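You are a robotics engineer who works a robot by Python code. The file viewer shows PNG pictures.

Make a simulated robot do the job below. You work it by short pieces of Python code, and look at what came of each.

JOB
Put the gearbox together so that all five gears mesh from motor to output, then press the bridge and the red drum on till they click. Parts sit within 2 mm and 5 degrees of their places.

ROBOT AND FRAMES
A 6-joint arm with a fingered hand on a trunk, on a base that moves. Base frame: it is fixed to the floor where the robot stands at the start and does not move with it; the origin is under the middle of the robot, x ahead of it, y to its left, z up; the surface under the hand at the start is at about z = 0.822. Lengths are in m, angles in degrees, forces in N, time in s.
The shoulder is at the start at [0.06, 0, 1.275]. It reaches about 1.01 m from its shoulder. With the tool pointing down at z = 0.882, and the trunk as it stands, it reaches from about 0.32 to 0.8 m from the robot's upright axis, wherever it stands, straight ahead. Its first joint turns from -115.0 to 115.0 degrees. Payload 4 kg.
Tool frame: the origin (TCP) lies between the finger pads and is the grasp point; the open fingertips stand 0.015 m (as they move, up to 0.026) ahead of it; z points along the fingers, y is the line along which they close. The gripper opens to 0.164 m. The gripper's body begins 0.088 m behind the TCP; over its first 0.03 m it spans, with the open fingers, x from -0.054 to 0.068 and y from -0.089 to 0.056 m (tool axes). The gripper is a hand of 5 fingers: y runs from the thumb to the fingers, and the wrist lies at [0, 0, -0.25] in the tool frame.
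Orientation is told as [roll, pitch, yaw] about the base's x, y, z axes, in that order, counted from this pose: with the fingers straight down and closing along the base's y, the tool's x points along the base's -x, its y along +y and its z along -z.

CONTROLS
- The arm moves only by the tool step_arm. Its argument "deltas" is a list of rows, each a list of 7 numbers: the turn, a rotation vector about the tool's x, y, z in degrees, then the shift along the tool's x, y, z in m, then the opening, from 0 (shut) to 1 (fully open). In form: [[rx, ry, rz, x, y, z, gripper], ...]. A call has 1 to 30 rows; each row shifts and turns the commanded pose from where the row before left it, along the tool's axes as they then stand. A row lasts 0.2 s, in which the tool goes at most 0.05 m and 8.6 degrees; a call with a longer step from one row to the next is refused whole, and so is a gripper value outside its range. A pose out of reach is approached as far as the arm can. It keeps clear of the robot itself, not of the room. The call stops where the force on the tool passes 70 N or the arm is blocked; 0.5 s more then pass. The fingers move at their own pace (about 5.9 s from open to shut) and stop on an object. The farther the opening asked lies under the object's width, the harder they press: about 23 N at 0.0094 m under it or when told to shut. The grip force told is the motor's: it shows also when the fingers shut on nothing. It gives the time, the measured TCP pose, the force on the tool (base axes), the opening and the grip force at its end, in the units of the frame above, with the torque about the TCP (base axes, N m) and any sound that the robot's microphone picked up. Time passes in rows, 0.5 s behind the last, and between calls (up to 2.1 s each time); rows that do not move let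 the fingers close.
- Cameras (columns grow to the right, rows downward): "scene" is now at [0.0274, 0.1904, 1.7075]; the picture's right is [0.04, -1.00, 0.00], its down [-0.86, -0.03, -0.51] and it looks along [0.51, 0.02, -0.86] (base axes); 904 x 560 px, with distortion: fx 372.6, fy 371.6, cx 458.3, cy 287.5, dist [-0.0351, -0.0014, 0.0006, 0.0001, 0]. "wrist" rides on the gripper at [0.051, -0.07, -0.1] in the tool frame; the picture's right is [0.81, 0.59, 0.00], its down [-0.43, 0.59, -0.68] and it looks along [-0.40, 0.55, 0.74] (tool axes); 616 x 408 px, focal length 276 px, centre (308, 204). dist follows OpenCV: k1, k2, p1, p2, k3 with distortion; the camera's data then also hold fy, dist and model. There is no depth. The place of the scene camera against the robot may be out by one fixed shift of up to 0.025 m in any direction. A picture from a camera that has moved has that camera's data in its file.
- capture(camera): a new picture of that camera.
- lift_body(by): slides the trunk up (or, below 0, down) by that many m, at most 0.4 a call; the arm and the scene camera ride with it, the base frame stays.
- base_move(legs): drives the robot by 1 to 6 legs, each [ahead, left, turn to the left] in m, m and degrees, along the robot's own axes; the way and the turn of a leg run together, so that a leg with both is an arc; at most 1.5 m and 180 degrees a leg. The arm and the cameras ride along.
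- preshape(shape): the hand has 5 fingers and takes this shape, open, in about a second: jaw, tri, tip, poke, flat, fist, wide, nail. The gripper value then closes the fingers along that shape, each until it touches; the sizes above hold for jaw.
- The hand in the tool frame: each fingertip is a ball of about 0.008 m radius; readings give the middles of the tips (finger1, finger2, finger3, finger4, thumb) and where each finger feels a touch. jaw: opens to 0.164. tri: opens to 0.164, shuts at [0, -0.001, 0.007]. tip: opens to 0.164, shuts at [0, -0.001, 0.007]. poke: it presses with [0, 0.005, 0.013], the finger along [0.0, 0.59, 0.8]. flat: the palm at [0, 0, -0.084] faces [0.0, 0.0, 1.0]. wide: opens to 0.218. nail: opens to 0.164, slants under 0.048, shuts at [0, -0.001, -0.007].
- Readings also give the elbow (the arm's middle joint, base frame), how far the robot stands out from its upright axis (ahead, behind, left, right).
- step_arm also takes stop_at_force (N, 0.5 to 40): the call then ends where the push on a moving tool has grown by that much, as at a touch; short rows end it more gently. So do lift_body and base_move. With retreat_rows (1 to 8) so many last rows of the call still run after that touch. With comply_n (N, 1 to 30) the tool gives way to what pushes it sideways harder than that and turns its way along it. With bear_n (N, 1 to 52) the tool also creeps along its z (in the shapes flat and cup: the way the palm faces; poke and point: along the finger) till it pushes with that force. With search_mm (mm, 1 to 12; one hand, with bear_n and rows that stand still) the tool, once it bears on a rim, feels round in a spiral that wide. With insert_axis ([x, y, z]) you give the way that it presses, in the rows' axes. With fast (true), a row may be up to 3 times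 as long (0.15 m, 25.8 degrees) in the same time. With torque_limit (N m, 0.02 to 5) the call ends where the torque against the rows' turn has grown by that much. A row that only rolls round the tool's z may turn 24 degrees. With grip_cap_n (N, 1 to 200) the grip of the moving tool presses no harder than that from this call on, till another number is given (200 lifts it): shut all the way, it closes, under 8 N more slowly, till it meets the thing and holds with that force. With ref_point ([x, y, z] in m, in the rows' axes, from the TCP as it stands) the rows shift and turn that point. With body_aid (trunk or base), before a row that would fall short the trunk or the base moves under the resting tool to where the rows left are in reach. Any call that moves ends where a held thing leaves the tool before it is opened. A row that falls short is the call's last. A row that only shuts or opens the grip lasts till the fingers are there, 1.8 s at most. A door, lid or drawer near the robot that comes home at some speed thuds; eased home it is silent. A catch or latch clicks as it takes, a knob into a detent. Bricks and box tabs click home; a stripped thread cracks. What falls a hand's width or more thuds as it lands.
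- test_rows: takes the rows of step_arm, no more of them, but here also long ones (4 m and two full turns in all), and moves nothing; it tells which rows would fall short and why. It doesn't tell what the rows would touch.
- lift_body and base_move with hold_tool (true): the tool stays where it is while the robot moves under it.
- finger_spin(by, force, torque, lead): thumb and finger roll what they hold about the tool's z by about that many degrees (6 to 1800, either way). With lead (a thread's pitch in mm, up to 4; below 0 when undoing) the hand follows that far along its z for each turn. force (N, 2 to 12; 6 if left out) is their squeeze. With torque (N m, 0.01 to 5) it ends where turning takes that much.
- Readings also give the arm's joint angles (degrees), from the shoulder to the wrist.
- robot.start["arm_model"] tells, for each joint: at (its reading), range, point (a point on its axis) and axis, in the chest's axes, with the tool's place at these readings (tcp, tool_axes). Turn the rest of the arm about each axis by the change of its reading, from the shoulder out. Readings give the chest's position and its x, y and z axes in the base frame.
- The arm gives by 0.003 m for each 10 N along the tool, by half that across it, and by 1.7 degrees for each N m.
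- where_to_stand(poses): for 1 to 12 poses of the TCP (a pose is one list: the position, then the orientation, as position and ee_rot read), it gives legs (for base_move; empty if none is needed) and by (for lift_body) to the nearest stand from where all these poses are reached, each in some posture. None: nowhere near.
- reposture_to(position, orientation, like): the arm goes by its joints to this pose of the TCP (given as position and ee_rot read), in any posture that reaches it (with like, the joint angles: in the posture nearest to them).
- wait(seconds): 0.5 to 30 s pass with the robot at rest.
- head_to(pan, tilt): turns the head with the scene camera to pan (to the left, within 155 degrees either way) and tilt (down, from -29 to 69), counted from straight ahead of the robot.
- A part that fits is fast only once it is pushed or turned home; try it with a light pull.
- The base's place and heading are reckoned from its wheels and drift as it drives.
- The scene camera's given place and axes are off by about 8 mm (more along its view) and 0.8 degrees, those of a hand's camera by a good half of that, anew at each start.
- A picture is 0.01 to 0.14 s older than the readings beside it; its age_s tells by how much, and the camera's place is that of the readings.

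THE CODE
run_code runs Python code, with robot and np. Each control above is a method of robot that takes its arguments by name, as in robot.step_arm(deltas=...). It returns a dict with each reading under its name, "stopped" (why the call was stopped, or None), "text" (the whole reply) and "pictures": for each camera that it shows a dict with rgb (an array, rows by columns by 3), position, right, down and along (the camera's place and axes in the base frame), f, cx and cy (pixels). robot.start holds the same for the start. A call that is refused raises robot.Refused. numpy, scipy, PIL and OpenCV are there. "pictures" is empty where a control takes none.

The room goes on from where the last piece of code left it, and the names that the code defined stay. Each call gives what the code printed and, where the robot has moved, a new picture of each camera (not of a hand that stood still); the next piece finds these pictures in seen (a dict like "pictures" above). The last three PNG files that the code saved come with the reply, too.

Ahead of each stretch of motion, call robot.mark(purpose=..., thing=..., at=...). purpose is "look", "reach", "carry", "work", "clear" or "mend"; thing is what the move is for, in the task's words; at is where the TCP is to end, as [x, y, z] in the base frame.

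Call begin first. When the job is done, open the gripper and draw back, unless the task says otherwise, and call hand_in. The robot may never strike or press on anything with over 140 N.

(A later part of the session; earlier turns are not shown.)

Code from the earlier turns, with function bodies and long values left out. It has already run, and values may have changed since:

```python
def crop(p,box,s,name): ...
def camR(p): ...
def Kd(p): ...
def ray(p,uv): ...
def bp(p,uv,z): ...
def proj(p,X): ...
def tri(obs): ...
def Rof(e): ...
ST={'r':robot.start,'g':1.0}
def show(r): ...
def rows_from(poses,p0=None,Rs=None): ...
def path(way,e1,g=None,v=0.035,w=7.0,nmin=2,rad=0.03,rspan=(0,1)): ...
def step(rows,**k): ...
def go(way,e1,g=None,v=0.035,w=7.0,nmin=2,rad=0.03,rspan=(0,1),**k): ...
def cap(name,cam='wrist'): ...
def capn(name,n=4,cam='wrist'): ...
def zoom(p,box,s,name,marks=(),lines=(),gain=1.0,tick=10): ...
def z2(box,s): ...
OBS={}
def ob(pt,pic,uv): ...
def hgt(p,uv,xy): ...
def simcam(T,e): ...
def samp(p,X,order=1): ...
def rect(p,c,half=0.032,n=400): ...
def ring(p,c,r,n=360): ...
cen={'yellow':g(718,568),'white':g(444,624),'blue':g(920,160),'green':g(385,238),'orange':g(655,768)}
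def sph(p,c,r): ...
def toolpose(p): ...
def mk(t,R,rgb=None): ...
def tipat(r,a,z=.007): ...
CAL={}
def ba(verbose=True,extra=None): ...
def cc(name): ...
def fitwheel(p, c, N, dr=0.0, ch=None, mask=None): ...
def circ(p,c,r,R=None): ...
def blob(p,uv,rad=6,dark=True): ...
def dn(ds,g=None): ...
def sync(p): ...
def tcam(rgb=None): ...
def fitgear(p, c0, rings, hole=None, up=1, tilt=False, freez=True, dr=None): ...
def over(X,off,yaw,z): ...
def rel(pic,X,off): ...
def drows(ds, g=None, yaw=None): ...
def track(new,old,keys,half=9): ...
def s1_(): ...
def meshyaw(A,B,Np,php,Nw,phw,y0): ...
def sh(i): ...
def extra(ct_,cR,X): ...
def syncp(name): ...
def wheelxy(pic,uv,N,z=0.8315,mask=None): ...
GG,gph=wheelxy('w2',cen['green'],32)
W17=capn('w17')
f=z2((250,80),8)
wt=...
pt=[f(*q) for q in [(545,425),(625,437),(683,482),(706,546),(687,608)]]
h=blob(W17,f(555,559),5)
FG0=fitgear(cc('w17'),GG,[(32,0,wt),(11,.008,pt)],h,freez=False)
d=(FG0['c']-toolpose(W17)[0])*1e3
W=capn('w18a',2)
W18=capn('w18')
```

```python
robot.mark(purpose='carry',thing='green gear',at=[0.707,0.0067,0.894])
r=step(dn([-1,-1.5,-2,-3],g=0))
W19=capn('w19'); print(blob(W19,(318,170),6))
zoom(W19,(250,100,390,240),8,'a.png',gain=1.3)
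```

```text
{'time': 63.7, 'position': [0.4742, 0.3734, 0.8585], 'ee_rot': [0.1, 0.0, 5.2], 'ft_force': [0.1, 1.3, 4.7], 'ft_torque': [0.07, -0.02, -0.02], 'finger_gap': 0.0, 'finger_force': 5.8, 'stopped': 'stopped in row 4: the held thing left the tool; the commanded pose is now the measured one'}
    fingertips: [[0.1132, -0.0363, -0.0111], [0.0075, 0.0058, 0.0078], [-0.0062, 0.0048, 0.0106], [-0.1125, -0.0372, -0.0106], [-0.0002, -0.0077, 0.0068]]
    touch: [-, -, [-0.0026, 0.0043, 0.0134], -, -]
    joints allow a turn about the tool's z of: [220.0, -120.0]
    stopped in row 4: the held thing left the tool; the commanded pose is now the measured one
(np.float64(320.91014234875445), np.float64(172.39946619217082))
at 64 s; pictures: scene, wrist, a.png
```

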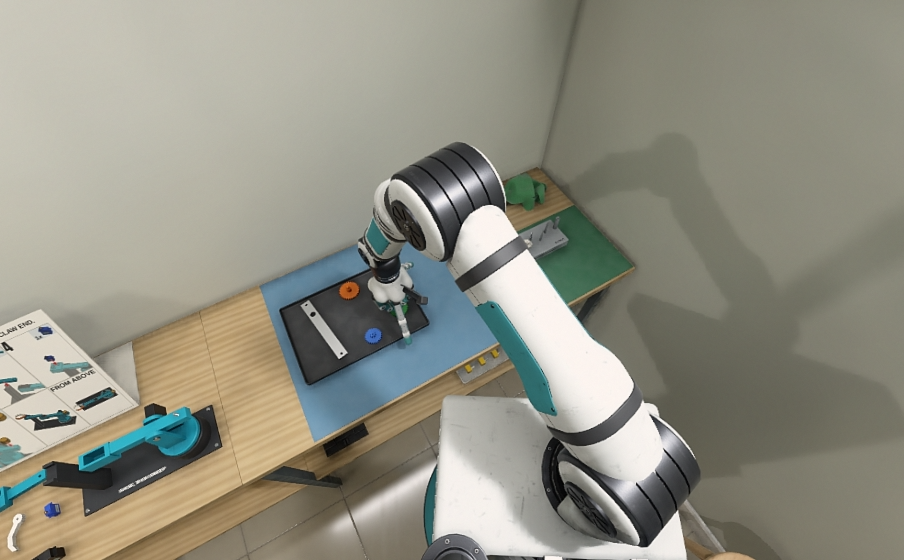

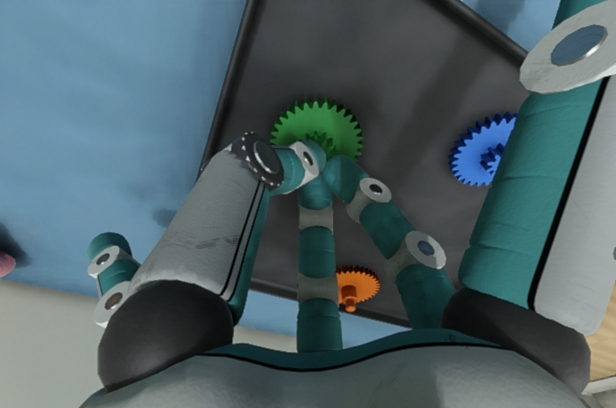

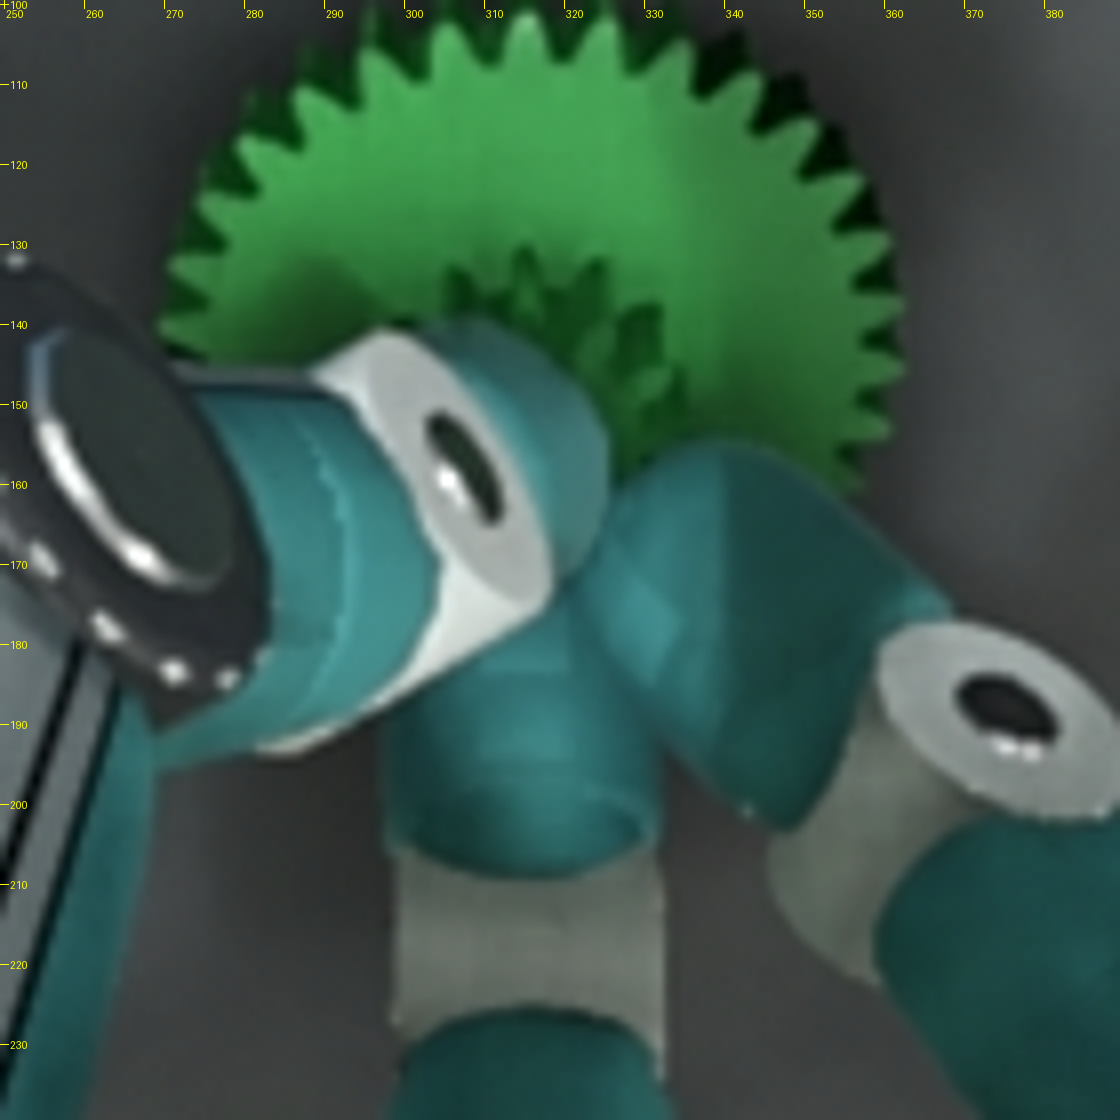

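```python
robot.mark(purpose='mend',thing='green gear',at=[0.4723,0.3713,0.847])
r=step(drows([(0,0,1),(0,0,0),(-.5,-.7,0),(-.5,-.7,-1),(-.5,-.6,-1.5),(0,0,-1.5),(0,0,-1)],g=0.040/0.164))
W20=capn('w20'); h=blob(W20,(318,164),9); t,R=toolpose(W20); c=bp(cc('w20'),h,0.8398); print(h,c,t,(c-t)*1e3)
zoom(W20,(250,90,390,230),8,'a.png',marks=[h],gain=1.3)
```

```text
{'time': 66.3, 'position': [0.4718, 0.369, 0.8535], 'ee_rot': [0.0, 0.1, 5.2], 'ft_force': [-0.4, 0.5, -0.1], 'ft_torque': [0.03, 0.0, -0.02], 'finger_gap': 0.0412, 'finger_force': 0.0, 'stopped': None}
    fingertips: [[0.1129, -0.0367, -0.0106], [0.0171, 0.0232, 0.0062], [-0.016, 0.0218, 0.006], [-0.1125, -0.0372, -0.0106], [0.0, -0.0281, 0.006]]
    joints allow a turn about the tool's z of: [220.0, -120.0]
(np.float64(317.4159663865546), np.float64(165.85294117647058)) [0.4718 0.3702 0.8398] [0.4712 0.3694 0.853 ] [  0.549    0.8619 -13.1667]
at 66 s; pictures: scene, wrist, a.png
```

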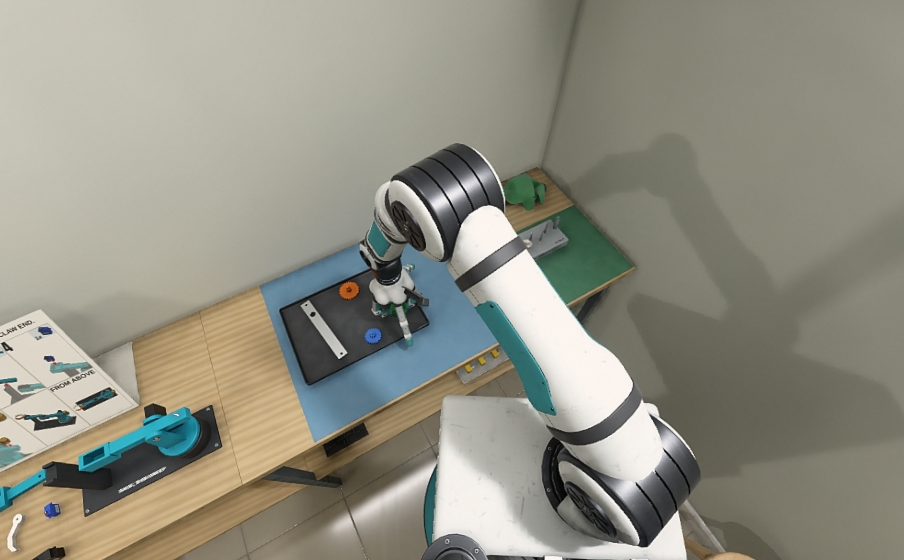

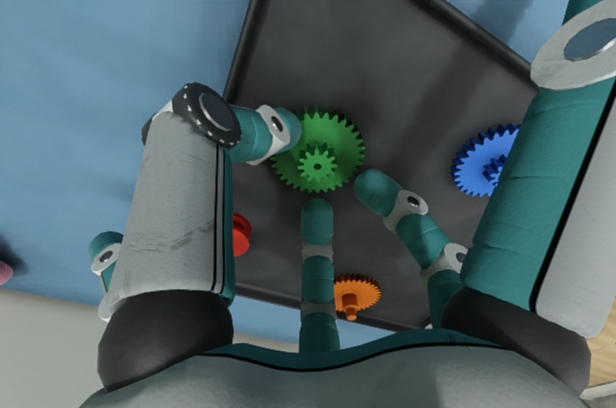

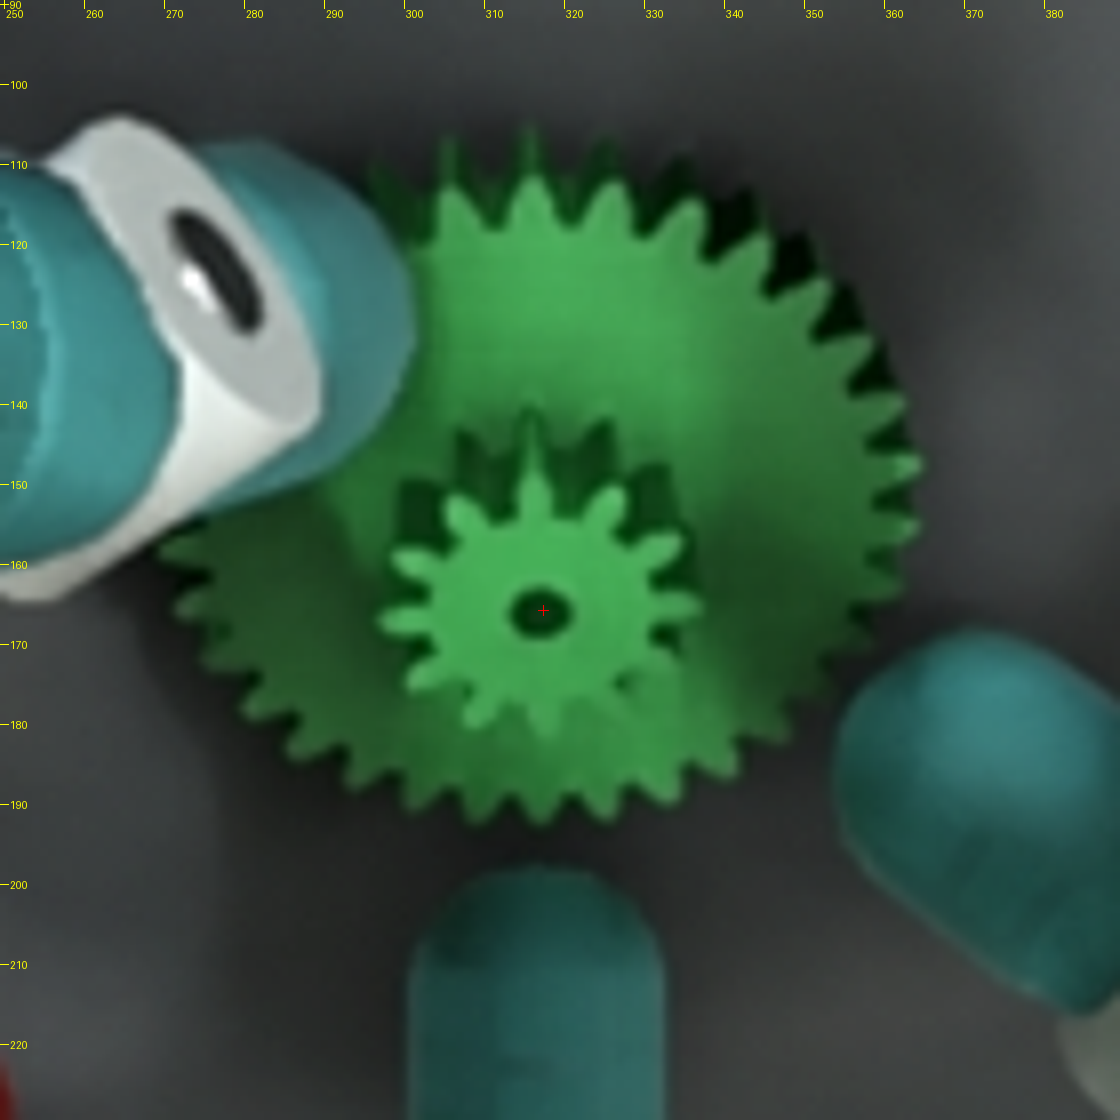

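```python
r=step(drows([(.6,.9,-1.5),(0,0,-1.5)]+[(0,0,-.8)]*9),stop_at_force=2.5)
r=step(dn([-0.5,0,0,0],g=0),grip_cap_n=9)
W21=capn('w21'); print(blob(W21,(318,170),6))
zoom(W21,(250,90,390,230),8,'a.png',gain=1.3)
```

```text
{'time': 68.7, 'position': [0.4712, 0.3702, 0.8471], 'ee_rot': [-0.2, 0.1, 5.2], 'ft_force': [0.4, -0.7, 2.4], 'ft_torque': [-0.1, -0.02, 0.02], 'finger_gap': 0.0395, 'finger_force': 0.0, 'stopped': "stopped in row 9: the force on the tool changed by as much as was asked; the commanded pose now lies on the row's line, as far along as the tool got"}
    fingertips: [[0.1129, -0.0367, -0.0106], [0.0171, 0.0232, 0.0062], [-0.016, 0.0218, 0.006], [-0.1125, -0.0372, -0.0106], [-0.0004, -0.0265, 0.0071]]
    touch: [-, -, -, -, [-0.0004, -0.0262, 0.0133]]
    joints allow a turn about the tool's z of: [220.0, -120.0]
    stopped in row 9: the force on the tool changed by as much as was asked; the commanded pose now lies on the row's line, as far along as the tool got
{'time': 70.5, 'position': [0.4714, 0.3695, 0.8472], 'ee_rot': [-0.2, 0.1, 5.3], 'ft_force': [-0.2, -1.4, 3.4], 'ft_torque': [0.0, 0.03, 0.01], 'finger_gap': 0.0339, 'finger_force': 9.1, 'stopped': None}
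    mean force: [0.43, -0.68, 3.16]
    fingertips: [[0.0931, -0.03, 0.0032], [0.0163, 0.0226, 0.0069], [-0.0166, 0.0209, 0.0069], [-0.0967, -0.032, 0.003], [0.0001, -0.0243, 0.0071]]
    touch: [-, [0.0153, 0.0214, 0.0148], [-0.0139, 0.0205, 0.0146], -, [0.0011, -0.0249, 0.0153]]
    joints allow a turn about the tool's z of: [220.0, -120.0]
(np.float64(318.4716186626242), np.float64(172.6658244904834))
at 71 s; pictures: scene, wrist, a.png
```

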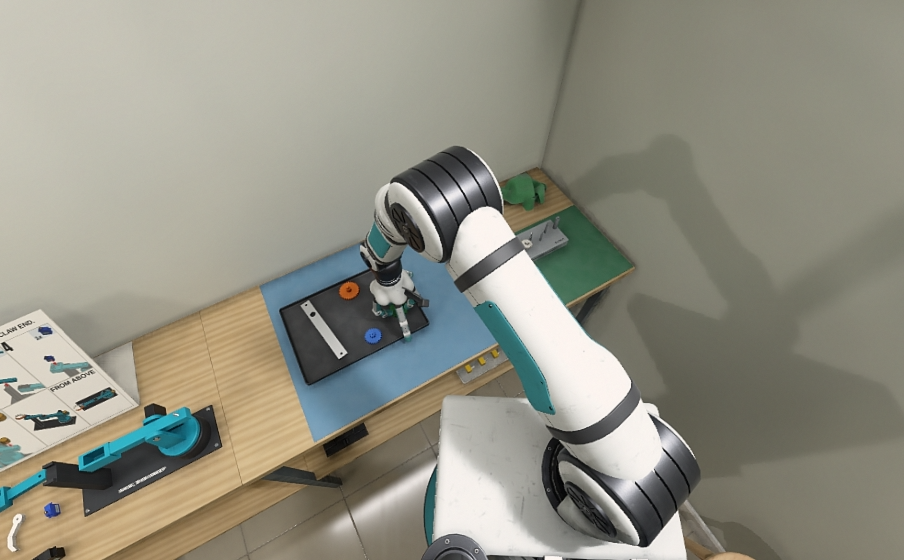

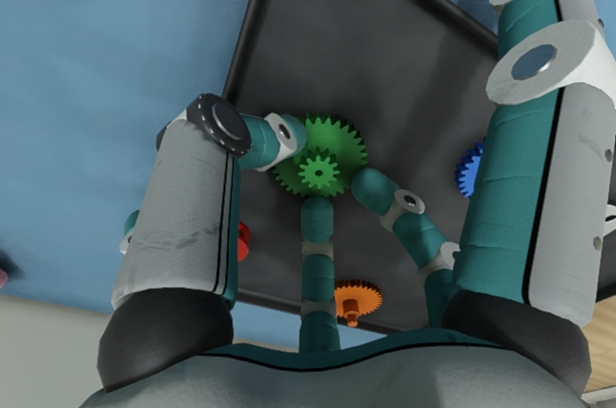

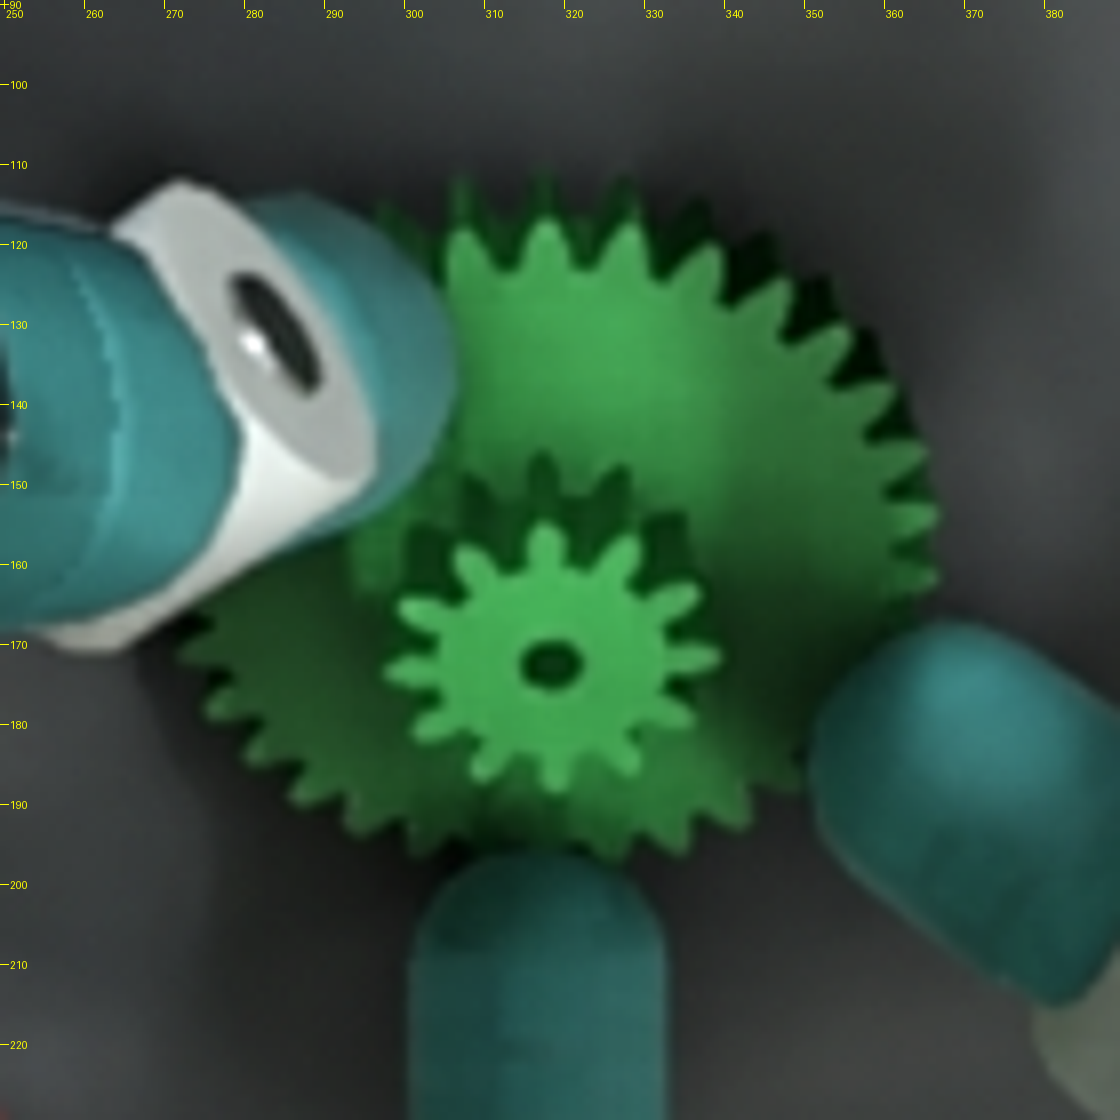

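```python
robot.mark(purpose='carry',thing='green gear',at=[0.7074,0.0066,0.894])
r=step(dn([-1,-2,-3,-4],g=0))
W22=capn('w22',2); h=blob(W22,(318,171),6); print(h)
if r['stopped'] is None and h[1]>169 and r['finger_gap']>0.03:
    sync(W22); p=ST['r']['position']
    r=go([[p[0],p[1],0.96],[0.7074,0.0066,0.965],[0.7074,0.0066,0.945]],[0,0,-58],rad=0.06,rspan=(.1,.9))
    W23=capn('w23'); C=cc('w23'); print(toolpose(W23)[0],blob(W23,(318,171),6))
    zoom(W23,(260,30,420,200),7,'a.png',marks=[proj(C,CAL['X'][k]) for k in ('motor_t','s1_t','s2_t','p1_t','p1_c','s4_c')],gain=1.1)
```

```text
{'time': 71.7, 'position': [0.4709, 0.3698, 0.856], 'ee_rot': [-0.1, 0.1, 5.2], 'ft_force': [0.3, 0.1, 0.2], 'ft_torque': [0.02, -0.02, 0.03], 'finger_gap': 0.0336, 'finger_force': 9.3, 'stopped': None}
    fingertips: [[0.0895, -0.029, 0.0054], [0.0163, 0.0226, 0.0069], [-0.0166, 0.0209, 0.0069], [-0.0962, -0.0305, 0.0019], [0.0001, -0.0243, 0.0071]]
    touch: [-, [0.0158, 0.0211, 0.016], [-0.0137, 0.0208, 0.0148], -, [0.0004, -0.0246, 0.016]]
    joints allow a turn about the tool's z of: [220.0, -120.0]
(np.float64(318.61662242866623), np.float64(172.60550763105508))
{'time': 75.7, 'position': [0.7092, 0.0056, 0.9464], 'ee_rot': [0.0, -0.1, -58.2], 'ft_force': [0.4, 0.0, -0.4], 'ft_torque': [-0.05, 0.0, -0.02], 'finger_gap': 0.0333, 'finger_force': 9.2, 'stopped': None}
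    fingertips: [[0.0895, -0.029, 0.0054], [0.0163, 0.0226, 0.0069], [-0.0166, 0.0209, 0.0069], [-0.0962, -0.0305, 0.0019], [0.0001, -0.0243, 0.0071]]
    touch: [-, [0.014, 0.0218, 0.0159], [-0.0139, 0.0205, 0.0153], -, [0.0011, -0.0249, 0.0162]]
    joints allow a turn about the tool's z of: [200.0, -140.0]
[0.7088 0.0056 0.9469] (np.float64(318.84145741014277), np.float64(172.4357459379616))
at 76 s; pictures: scene, wrist, a.png
```

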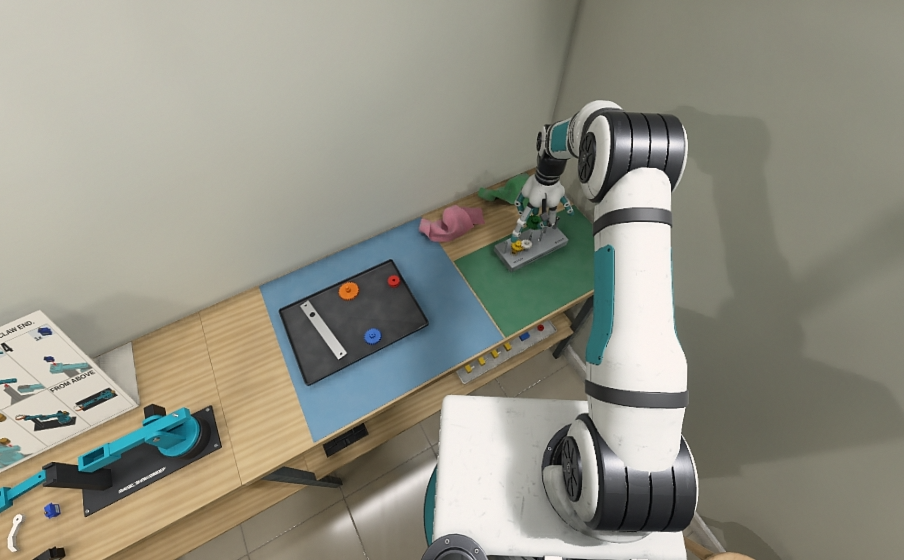

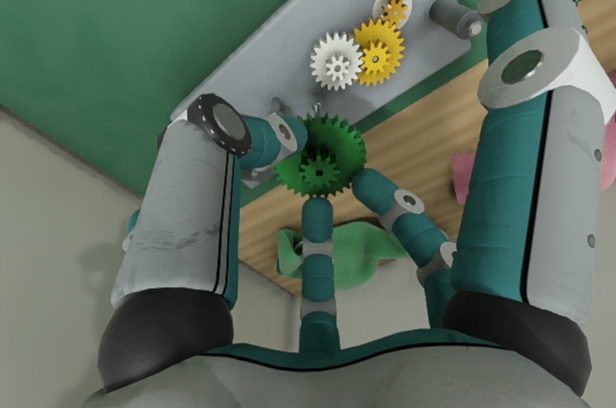

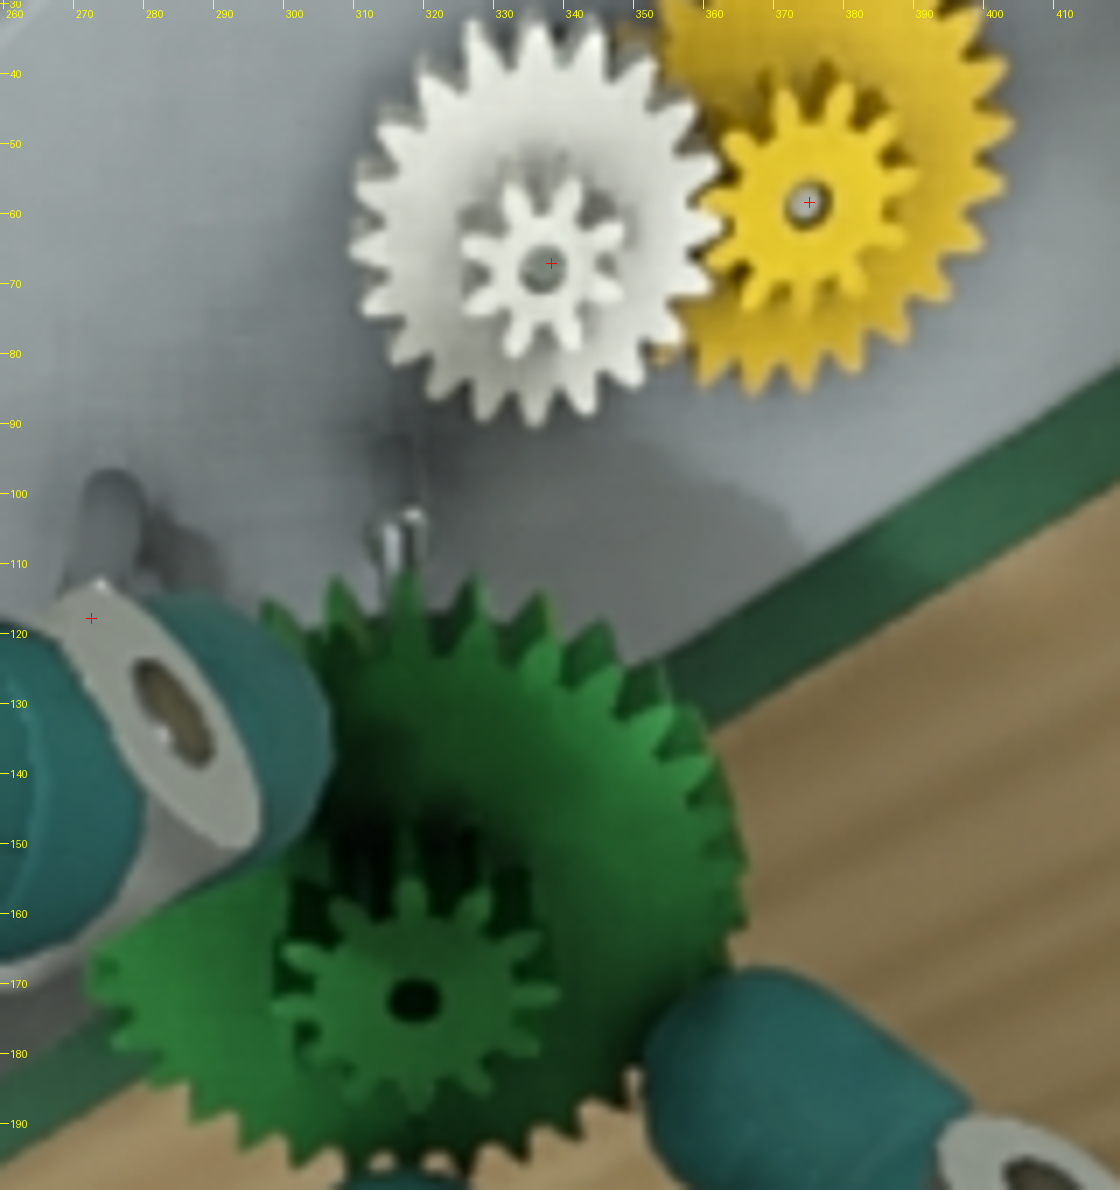

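```python
f=z2((260,30),7)
ob('s1_t','w23',f(807,204)); ob('s2_t','w23',f(542,267)); ob('s3_c','w23',f(397,541))
print(track('w23','w7',['p1_t','p1_c']))
ba(False,extra); X=CAL['X']; print({k:v for k,v in X.items() if k[0] in 's'})
def sh(i):
    X=CAL['X']; s=X[f's{i}_c'].copy(); s[2]+=.0142; return s
print([round(np.linalg.norm((sh(i)-sh(i+1))[:2])*1e3,2) for i in range(1,5)])
f2=z2((250,90),8)
gw=[f2(*q) for q in [(463,230),(548,221),(634,226),(715,246),(787,279),(848,326),(894,386),(924,448),(939,515),(938,580),(750,827),(683,856),(614,864),(412,856),(347,833),(290,800),(243,762),(204,714),(177,657)]]
gp=[f2(*q) for q in [(545,522),(632,538),(698,588),(721,657),(695,722),(637,773),(556,794),(474,781),(413,738),(384,673),(400,603),(459,547)]]
h21=blob(W21,(318,172),6)
for kw in (dict(freez=False),dict(dr=0.),dict(dr=0.,tilt=True)):
    FG=fitgear(tcam(),np.array([0,0,.0155]),[(32,0,gw),(12,.008,gp)],h21,up=-1,**kw); print(FG)
wp2=[f(*q) for q in [(511,180),(576,176),(623,227),(621,297),(576,351),(513,358),(464,311),(461,240)]]
ww2=[f(*q) for q in [(472,32),(537,22),(599,29),(655,58),(696,105),(719,165),(722,227),(711,289),(682,343),(643,386),(591,415),(535,427),(479,421),(428,398),(388,362),(361,313),(349,251),(355,187),(379,127),(420,72)]]
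FW2=fitgear(cc('w23'),sh(2)-[0,0,.007],[(20,0,ww2),(8,.008,wp2)],freez=False); print(FW2,sh(2))
print(meshyaw(sh(2),sh(3),8,FW2['ph'][1],32,FG['ph'][0],-58))
print(bp(tcam(),blob(W23,(318,172),6),.0075))
```

```text
{'p1_t': (array([473.09,  29.15]), 0.71), 'p1_c': (array([471.35,  22.59]), 0.8)}
{'s1_t': array([0.6796, 0.0433, 0.8687]), 's2_t': array([0.6806, 0.0203, 0.8763]), 's2_c': array([0.6806, 0.0203, 0.8622]), 's1_c': array([0.6796, 0.0433, 0.8539]), 's4_c': array([ 0.7081, -0.0232,  0.8786]), 's5_c': array([ 0.7376, -0.0386,  0.8862]), 's5_t': array([ 0.7376, -0.0385,  0.9007]), 's3_c': array([0.7066, 0.0064, 0.8704])}
[np.float64(23.03), np.float64(29.47), np.float64(29.67), np.float64(33.29)]
{'c': array([-0.0003,  0.0009,  0.0155]), 'tilt': array([ 0., -0.]), 'dr': np.float64(-0.04), 'ph': array([0.92, 2.68]), 'rms': 0.32}
{'c': array([-0.0004,  0.001 ,  0.0156]), 'tilt': array([0., 0.]), 'dr': np.float64(-0.0), 'ph': array([0.91, 2.68]), 'rms': 0.32}
{'c': array([-0.0002,  0.0007,  0.0153]), 'tilt': array([1.02, 0.  ]), 'dr': np.float64(-0.0), 'ph': array([0.96, 2.84]), 'rms': 0.27}
{'c': array([0.6806, 0.02  , 0.8694]), 'tilt': array([-0.,  0.]), 'dr': np.float64(-0.11), 'ph': array([ -0.9 , -22.49]), 'rms': 0.24} [0.6806 0.0203 0.8764]
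-56.708500387362996
[-0.0001  0.0012  0.0075]
at 76 s; pictures: none, as the robot has not moved
```

```python
extra0=extra
def extra(ct_,cR,X):
    o=list(extra0(ct_,cR,X)); ks=['motor_t','s1_c','s2_c','s3_c','s4_c','s5_c']
    for a,b,d in zip(ks,ks[1:],[24,23.25,30,30,33.75]): o.append((np.linalg.norm((X[a]-X[b])[:2])*1e3-d)/.15)
    return np.array(o)
ba(True,extra)
print([round(np.linalg.norm((sh(i)-sh(i+1))[:2])*1e3,2) for i in range(1,5)])
print(rel('w10',sh(1),bp(tcam(),OBS['s1_t']['w10'],.0085)))
hg=bp(tcam(),blob(W23,(318,172),6),.0075); hg[1]-=.0002; print(hg)
syncp('w23'); T=over(sh(3),hg,-56.7,sh(3)[2]+.0225+.0035); print(T)
r=go([T],[0,0,-56.7],nmin=5)
W24=capn('w24'); C=cc('w24')
print(track('w24','w23',['s1_t','s2_t']),track('w24','w8',['p1_t','p1_c','motor_t','O1']))
zoom(W24,(290,20,530,200),5,'a.png',marks=[proj(C,CAL['X'][k]) for k in ('motor_t','s1_t','s2_t','p1_t','p1_c')],gain=1.1)
ba(False,extra); print(rel('w24',sh(3),[hg[0],hg[1],.0225]))
```

```text
[-5.8203  0.919  -4.4815 -0.4475 -0.4034  0.0098  8.7607] [0.4993 0.5217 0.768  0.1516 0.1658 0.1249 0.2121] 35.96889623664349 322
w0 [ 0.39 -0.49  0.4   0.01 -0.05 -0.06]
w1 [-0.27 -0.3   0.16 -0.01  0.01  0.04]
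w10 [-0.01  0.08 -0.68  0.01 -0.   -0.  ]
w11 [ 1.2  -0.2   0.1  -0.01 -0.01 -0.01]
w14 [-0.18  0.14 -0.26  0.    0.   -0.07]
w15 [-0.22 -0.06  0.5   0.01  0.02  0.05]
w16 [ 0.65 -0.04 -0.07 -0.   -0.01 -0.02]
w2 [-0.24 -0.09 -0.18 -0.02  0.02  0.04]
w23 [ 0.35  0.31 -0.08  0.01 -0.   -0.08]
w3 [-0.39  0.02  0.25 -0.01 -0.01 -0.03]
w4 [ 0.3  -0.27 -0.1   0.01  0.01 -0.02]
w6 [-0.06  0.55 -0.13  0.01  0.01  0.05]
w7 [ 0.25  0.48  0.26 -0.01 -0.05  0.06]
w8 [-0.55 -0.17 -0.24 -0.    0.    0.03]
w9 [-0.53  0.19  0.09  0.01  0.02 -0.02]
motor_t [0.6584 0.0544 0.8614]
s1_t [0.6798 0.0435 0.8681]
s2_t [0.6807 0.0203 0.8761]
p1_t [0.6599 0.0829 0.9013]
p1_c [0.66   0.0829 0.8955]
cA [0.608  0.0622 0.848 ]
s2_c [0.6807 0.0203 0.8617]
red_t [0.558  0.3923 0.8378]
white_t [0.5299 0.4424 0.839 ]
or_t [0.5231 0.5174 0.8481]
yel_t [0.4692 0.4734 0.8394]
s1_c [0.6798 0.0435 0.8534]
s4_c [ 0.7082 -0.0234  0.8783]
s5_c [ 0.7383 -0.0387  0.8854]
s5_t [ 0.7383 -0.0387  0.9   ]
p2_c [ 0.7578 -0.0701  0.8954]
p2_t [ 0.7578 -0.0701  0.9013]
s3_c [0.7072 0.0065 0.8696]
O1 [0.6362 0.0386 0.8511]
O2 [0.63   0.0484 0.8511]
[np.float64(23.21), np.float64(29.95), np.float64(29.97), np.float64(33.74)]
[-0.0002  0.0002 -0.0003]
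[-0.0001  0.0009  0.0075]
[0.7064 0.0061 0.9098]
{'time': 77.0, 'position': [0.7064, 0.0059, 0.9087], 'ee_rot': [0.3, 0.0, -56.7], 'ft_force': [-0.1, 0.8, 0.7], 'ft_torque': [0.01, 0.01, 0.02], 'finger_gap': 0.0333, 'finger_force': 8.9, 'stopped': None}
    fingertips: [[0.0895, -0.029, 0.0054], [0.0163, 0.0226, 0.0069], [-0.0166, 0.0209, 0.0069], [-0.0962, -0.0305, 0.0019], [0.0001, -0.0243, 0.0071]]
    touch: [-, [0.0136, 0.0206, 0.0155], [-0.0132, 0.0212, 0.0146], -, [0.0012, -0.025, 0.0155]]
    joints allow a turn about the tool's z of: [200.0, -140.0]
{'s1_t': (array([386.35,  91.79]), 0.99), 's2_t': (array([342.12, 102.24]), 0.91)} {'p1_t': (array([513.15,  57.26]), 0.08), 'p1_c': (array([518.72,  66.58]), 0.25), 'motor_t': (array([412.02,  40.32]), 0.74), 'O1': (array([376.52, -28.63]), 0.0)}
[ 0.0019 -0.0004 -0.0023]
at 77 s; pictures: scene, wrist, a.png
```

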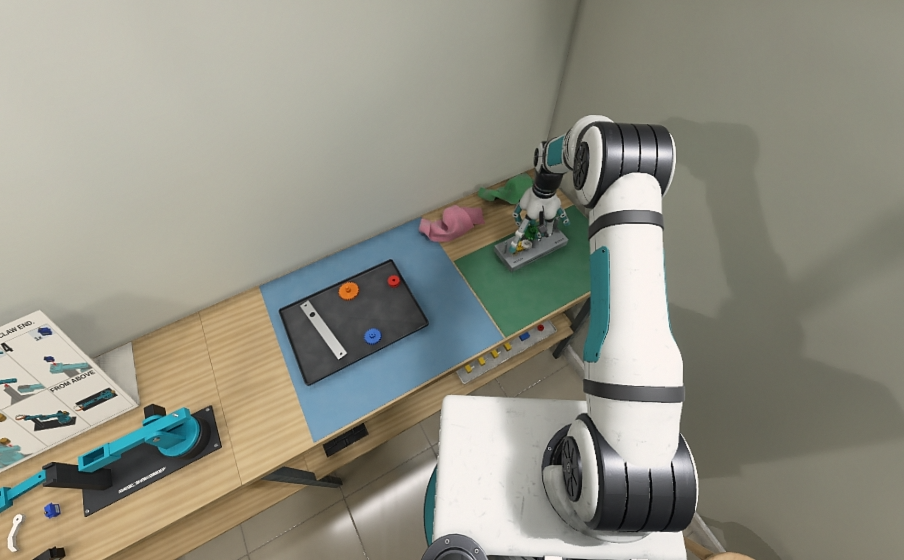

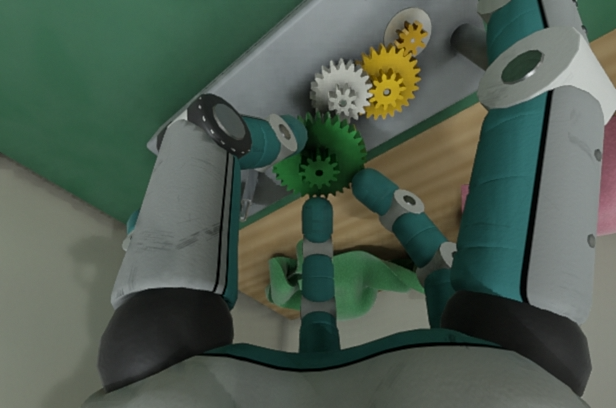

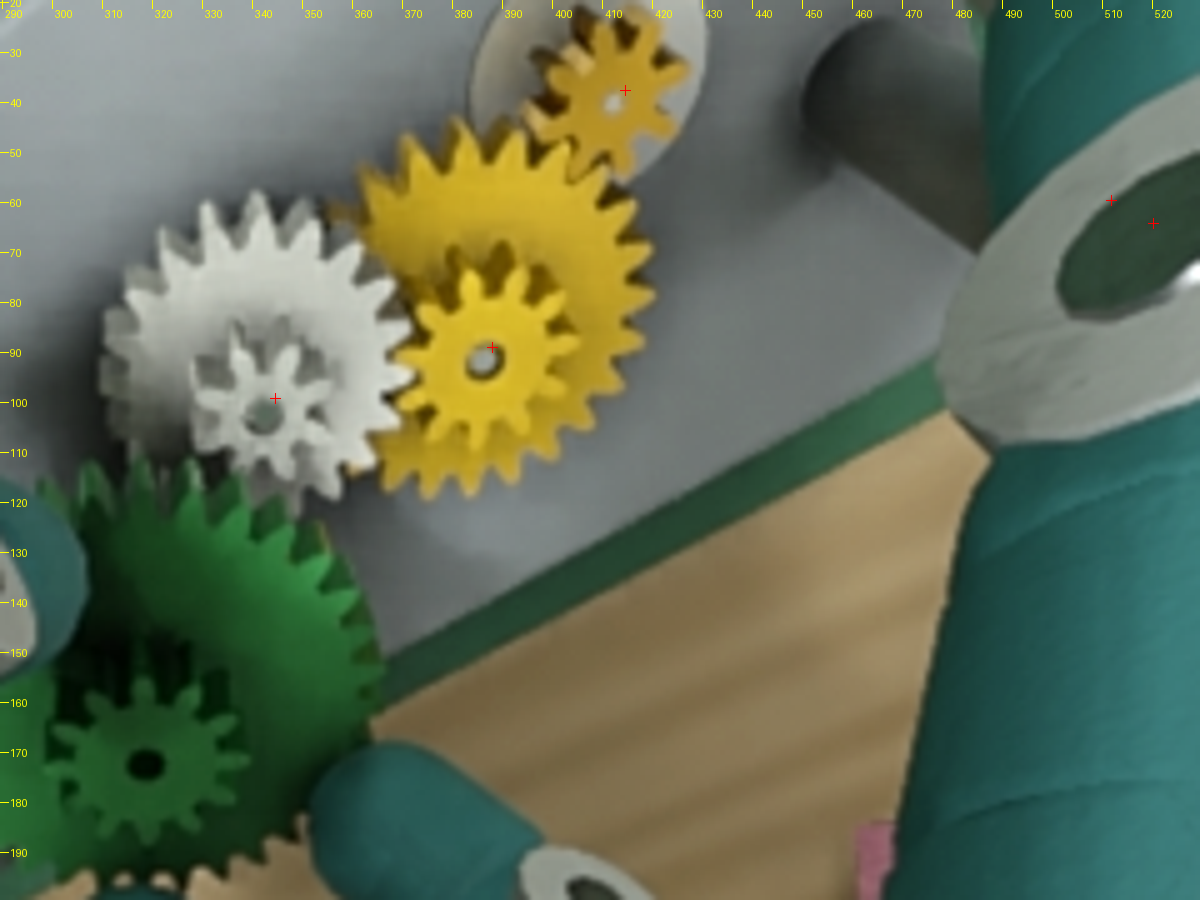

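```python
ob('motor_t','w24',z2((290,20),5)(613,103)); ba(False,extra); d=rel('w24',sh(3),[hg[0],hg[1],.0225])*1e3; print(d,{k:(proj(cc('w24'),CAL['X'][k])-OBS[k]['w24']).round(1) for k in('motor_t','s1_t','s2_t')})
r=step(drows([(d[0]*.6,d[1]*.6,0),(d[0]*.4,d[1]*.4,-.4)]+[(0,0,-1)]*22),stop_at_force=4)
W25=capn('w25'); print(track('w25','w24',['s1_t','s2_t','motor_t'])); ba(False,extra)
print(rel('w25',sh(3),[hg[0],hg[1],.0225]))
zoom(W25,(260,60,430,210),7,'a.png',gain=1.2)
```

```text
[ 1.7609 -0.4181 -2.2291] {'motor_t': array([0.1, 0.2]), 's1_t': array([-0.2, -0.2]), 's2_t': array([ 0.4, -0.3])}
{'time': 81.7, 'position': [0.7068, 0.0053, 0.8932], 'ee_rot': [0.3, 0.1, -56.7], 'ft_force': [-1.7, 0.3, -0.3], 'ft_torque': [0.02, 0.04, -0.01], 'finger_gap': 0.0328, 'finger_force': 8.2, 'stopped': "stopped in row 21: the force on the tool changed by as much as was asked; the commanded pose now lies on the row's line, as far along as the tool got"}
    fingertips: [[0.0895, -0.029, 0.0054], [0.0163, 0.0226, 0.0069], [-0.0166, 0.0209, 0.0069], [-0.0962, -0.0305, 0.0019], [0.0001, -0.0243, 0.0071]]
    touch: [-, [0.0134, 0.0202, 0.0164], [-0.014, 0.0205, 0.0152], -, [0.0006, -0.0246, 0.0155]]
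    joints allow a turn about the tool's z of: [200.0, -140.0]
    stopped in row 21: the force on the tool changed by as much as was asked; the commanded pose now lies on the row's line, as far along as the tool got
{'s1_t': (array([395.21, 101.1 ]), 0.97), 's2_t': (array([346.67, 112.97]), 0.95), 'motor_t': (array([424.42,  44.53]), 0.97)}
[-0.0002  0.0001  0.0141]
at 82 s; pictures: scene, wrist, a.png
```

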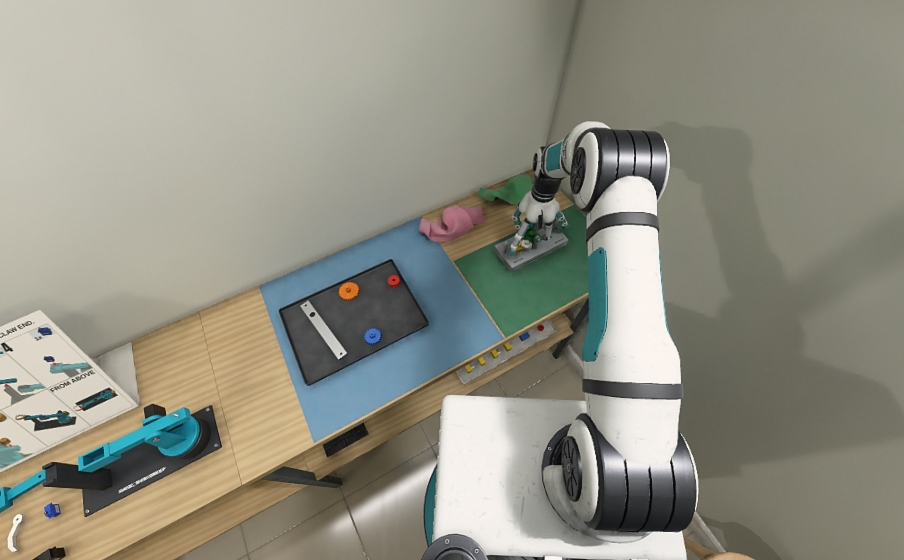

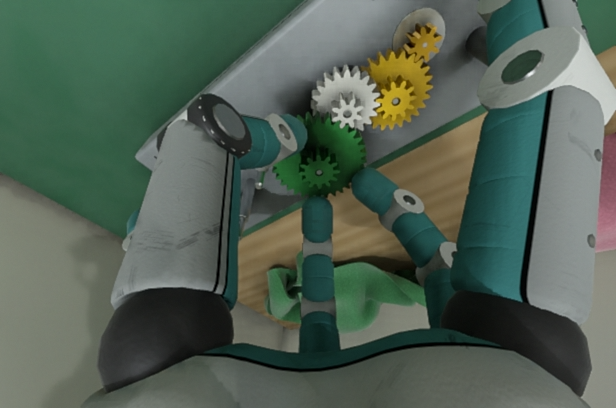

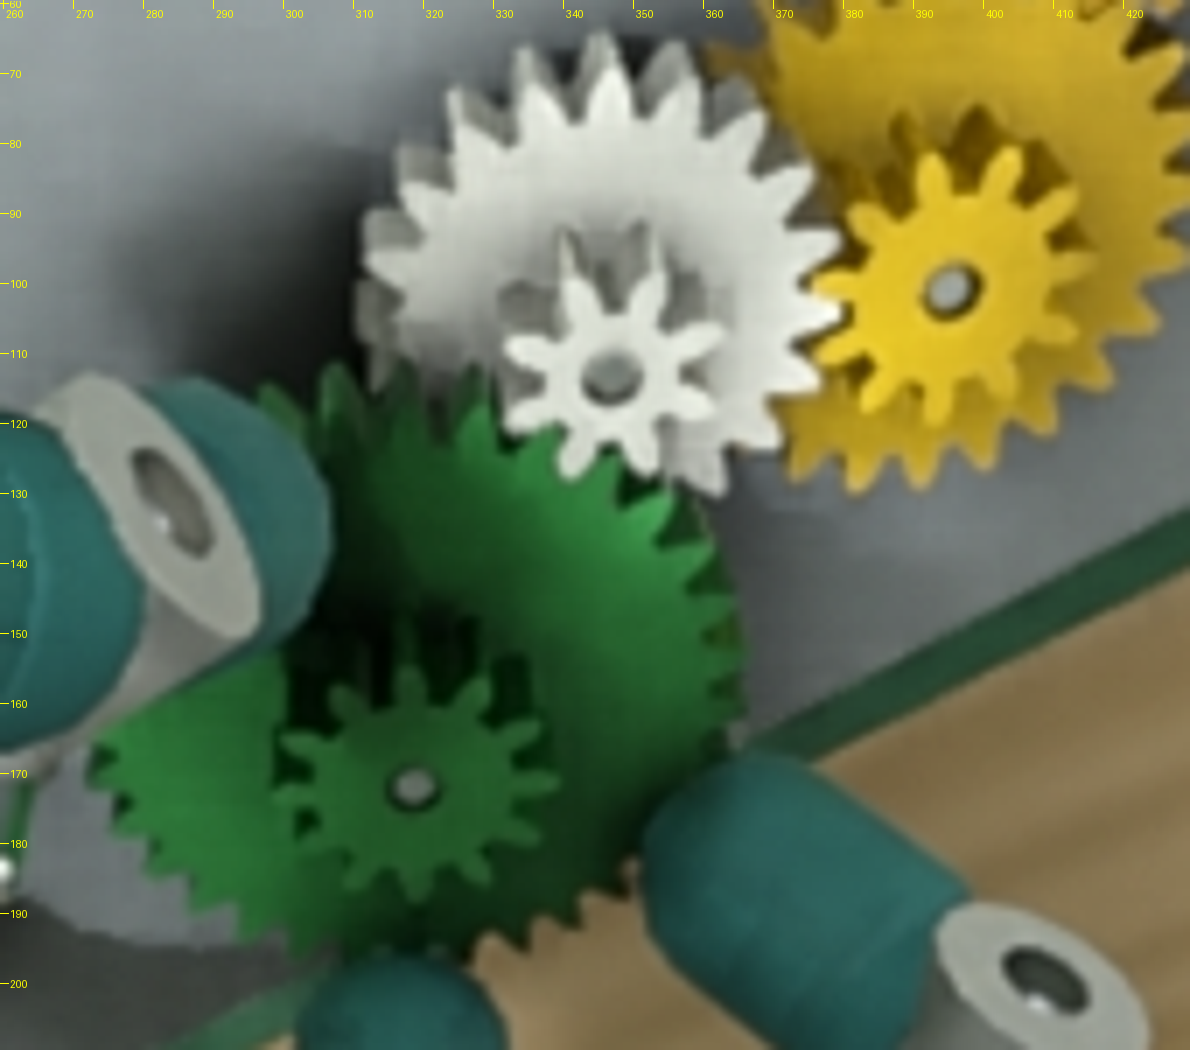

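```python
ob('s3_t','w25',z2((260,60),7)(413,788)); ba(False,extra)
BB,bph=wheelxy('w2',cen['blue'],28); print(BB,CAL['X']['s3_t'])
robot.mark(purpose='clear',thing='green gear',at=[0.707,0.006,0.945])
r=step(dn([0,0,-1],g=0.040/0.164))
robot.mark(purpose='reach',thing='blue gear',at=[float(BB[0]),float(BB[1]),0.847])
p=ST['r']['position']
rows=path([[p[0],p[1],0.95],[BB[0],BB[1],0.93],[BB[0],BB[1],0.864]],[0,0,10],rad=0.04,rspan=(.1,.9))
for x in rows[4:]: x[6]=0.0342/0.164
r=step(rows)
W26=capn('w26'); C=cc('w26'); print(toolpose(W26)[0])
zoom(W26,(250,80,390,220),8,'a.png',marks=[proj(C,BB+[0,0,.008])])
```

```text
[0.3897 0.4259 0.8315] [0.7072 0.0062 0.8848]
{'time': 83.0, 'position': [0.7069, 0.005, 0.8931], 'ee_rot': [0.3, 0.0, -56.7], 'ft_force': [-0.3, 0.4, 0.0], 'ft_torque': [-0.01, -0.02, -0.02], 'finger_gap': 0.0402, 'finger_force': 0.0, 'stopped': None}
    fingertips: [[0.112, -0.0357, -0.0096], [0.0163, 0.0226, 0.0069], [-0.0162, 0.0234, 0.0069], [-0.1133, -0.0376, -0.0111], [0.0003, -0.0273, 0.0058]]
    joints allow a turn about the tool's z of: [200.0, -140.0]
{'time': 87.7, 'position': [0.3877, 0.4233, 0.8679], 'ee_rot': [-0.3, 0.5, 10.0], 'ft_force': [-0.8, 0.8, -0.6], 'ft_torque': [-0.03, 0.0, 0.0], 'finger_gap': 0.0338, 'finger_force': 0.1, 'stopped': None}
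    fingertips: [[0.1138, -0.0375, -0.0115], [0.0147, 0.0208, 0.0064], [-0.0143, 0.0202, 0.0059], [-0.1128, -0.0357, -0.0113], [0.0012, -0.0249, 0.0071]]
    joints allow a turn about the tool's z of: [220.0, -120.0]
[0.3872 0.4243 0.8671]
at 88 s; pictures: scene, wrist, a.png
```

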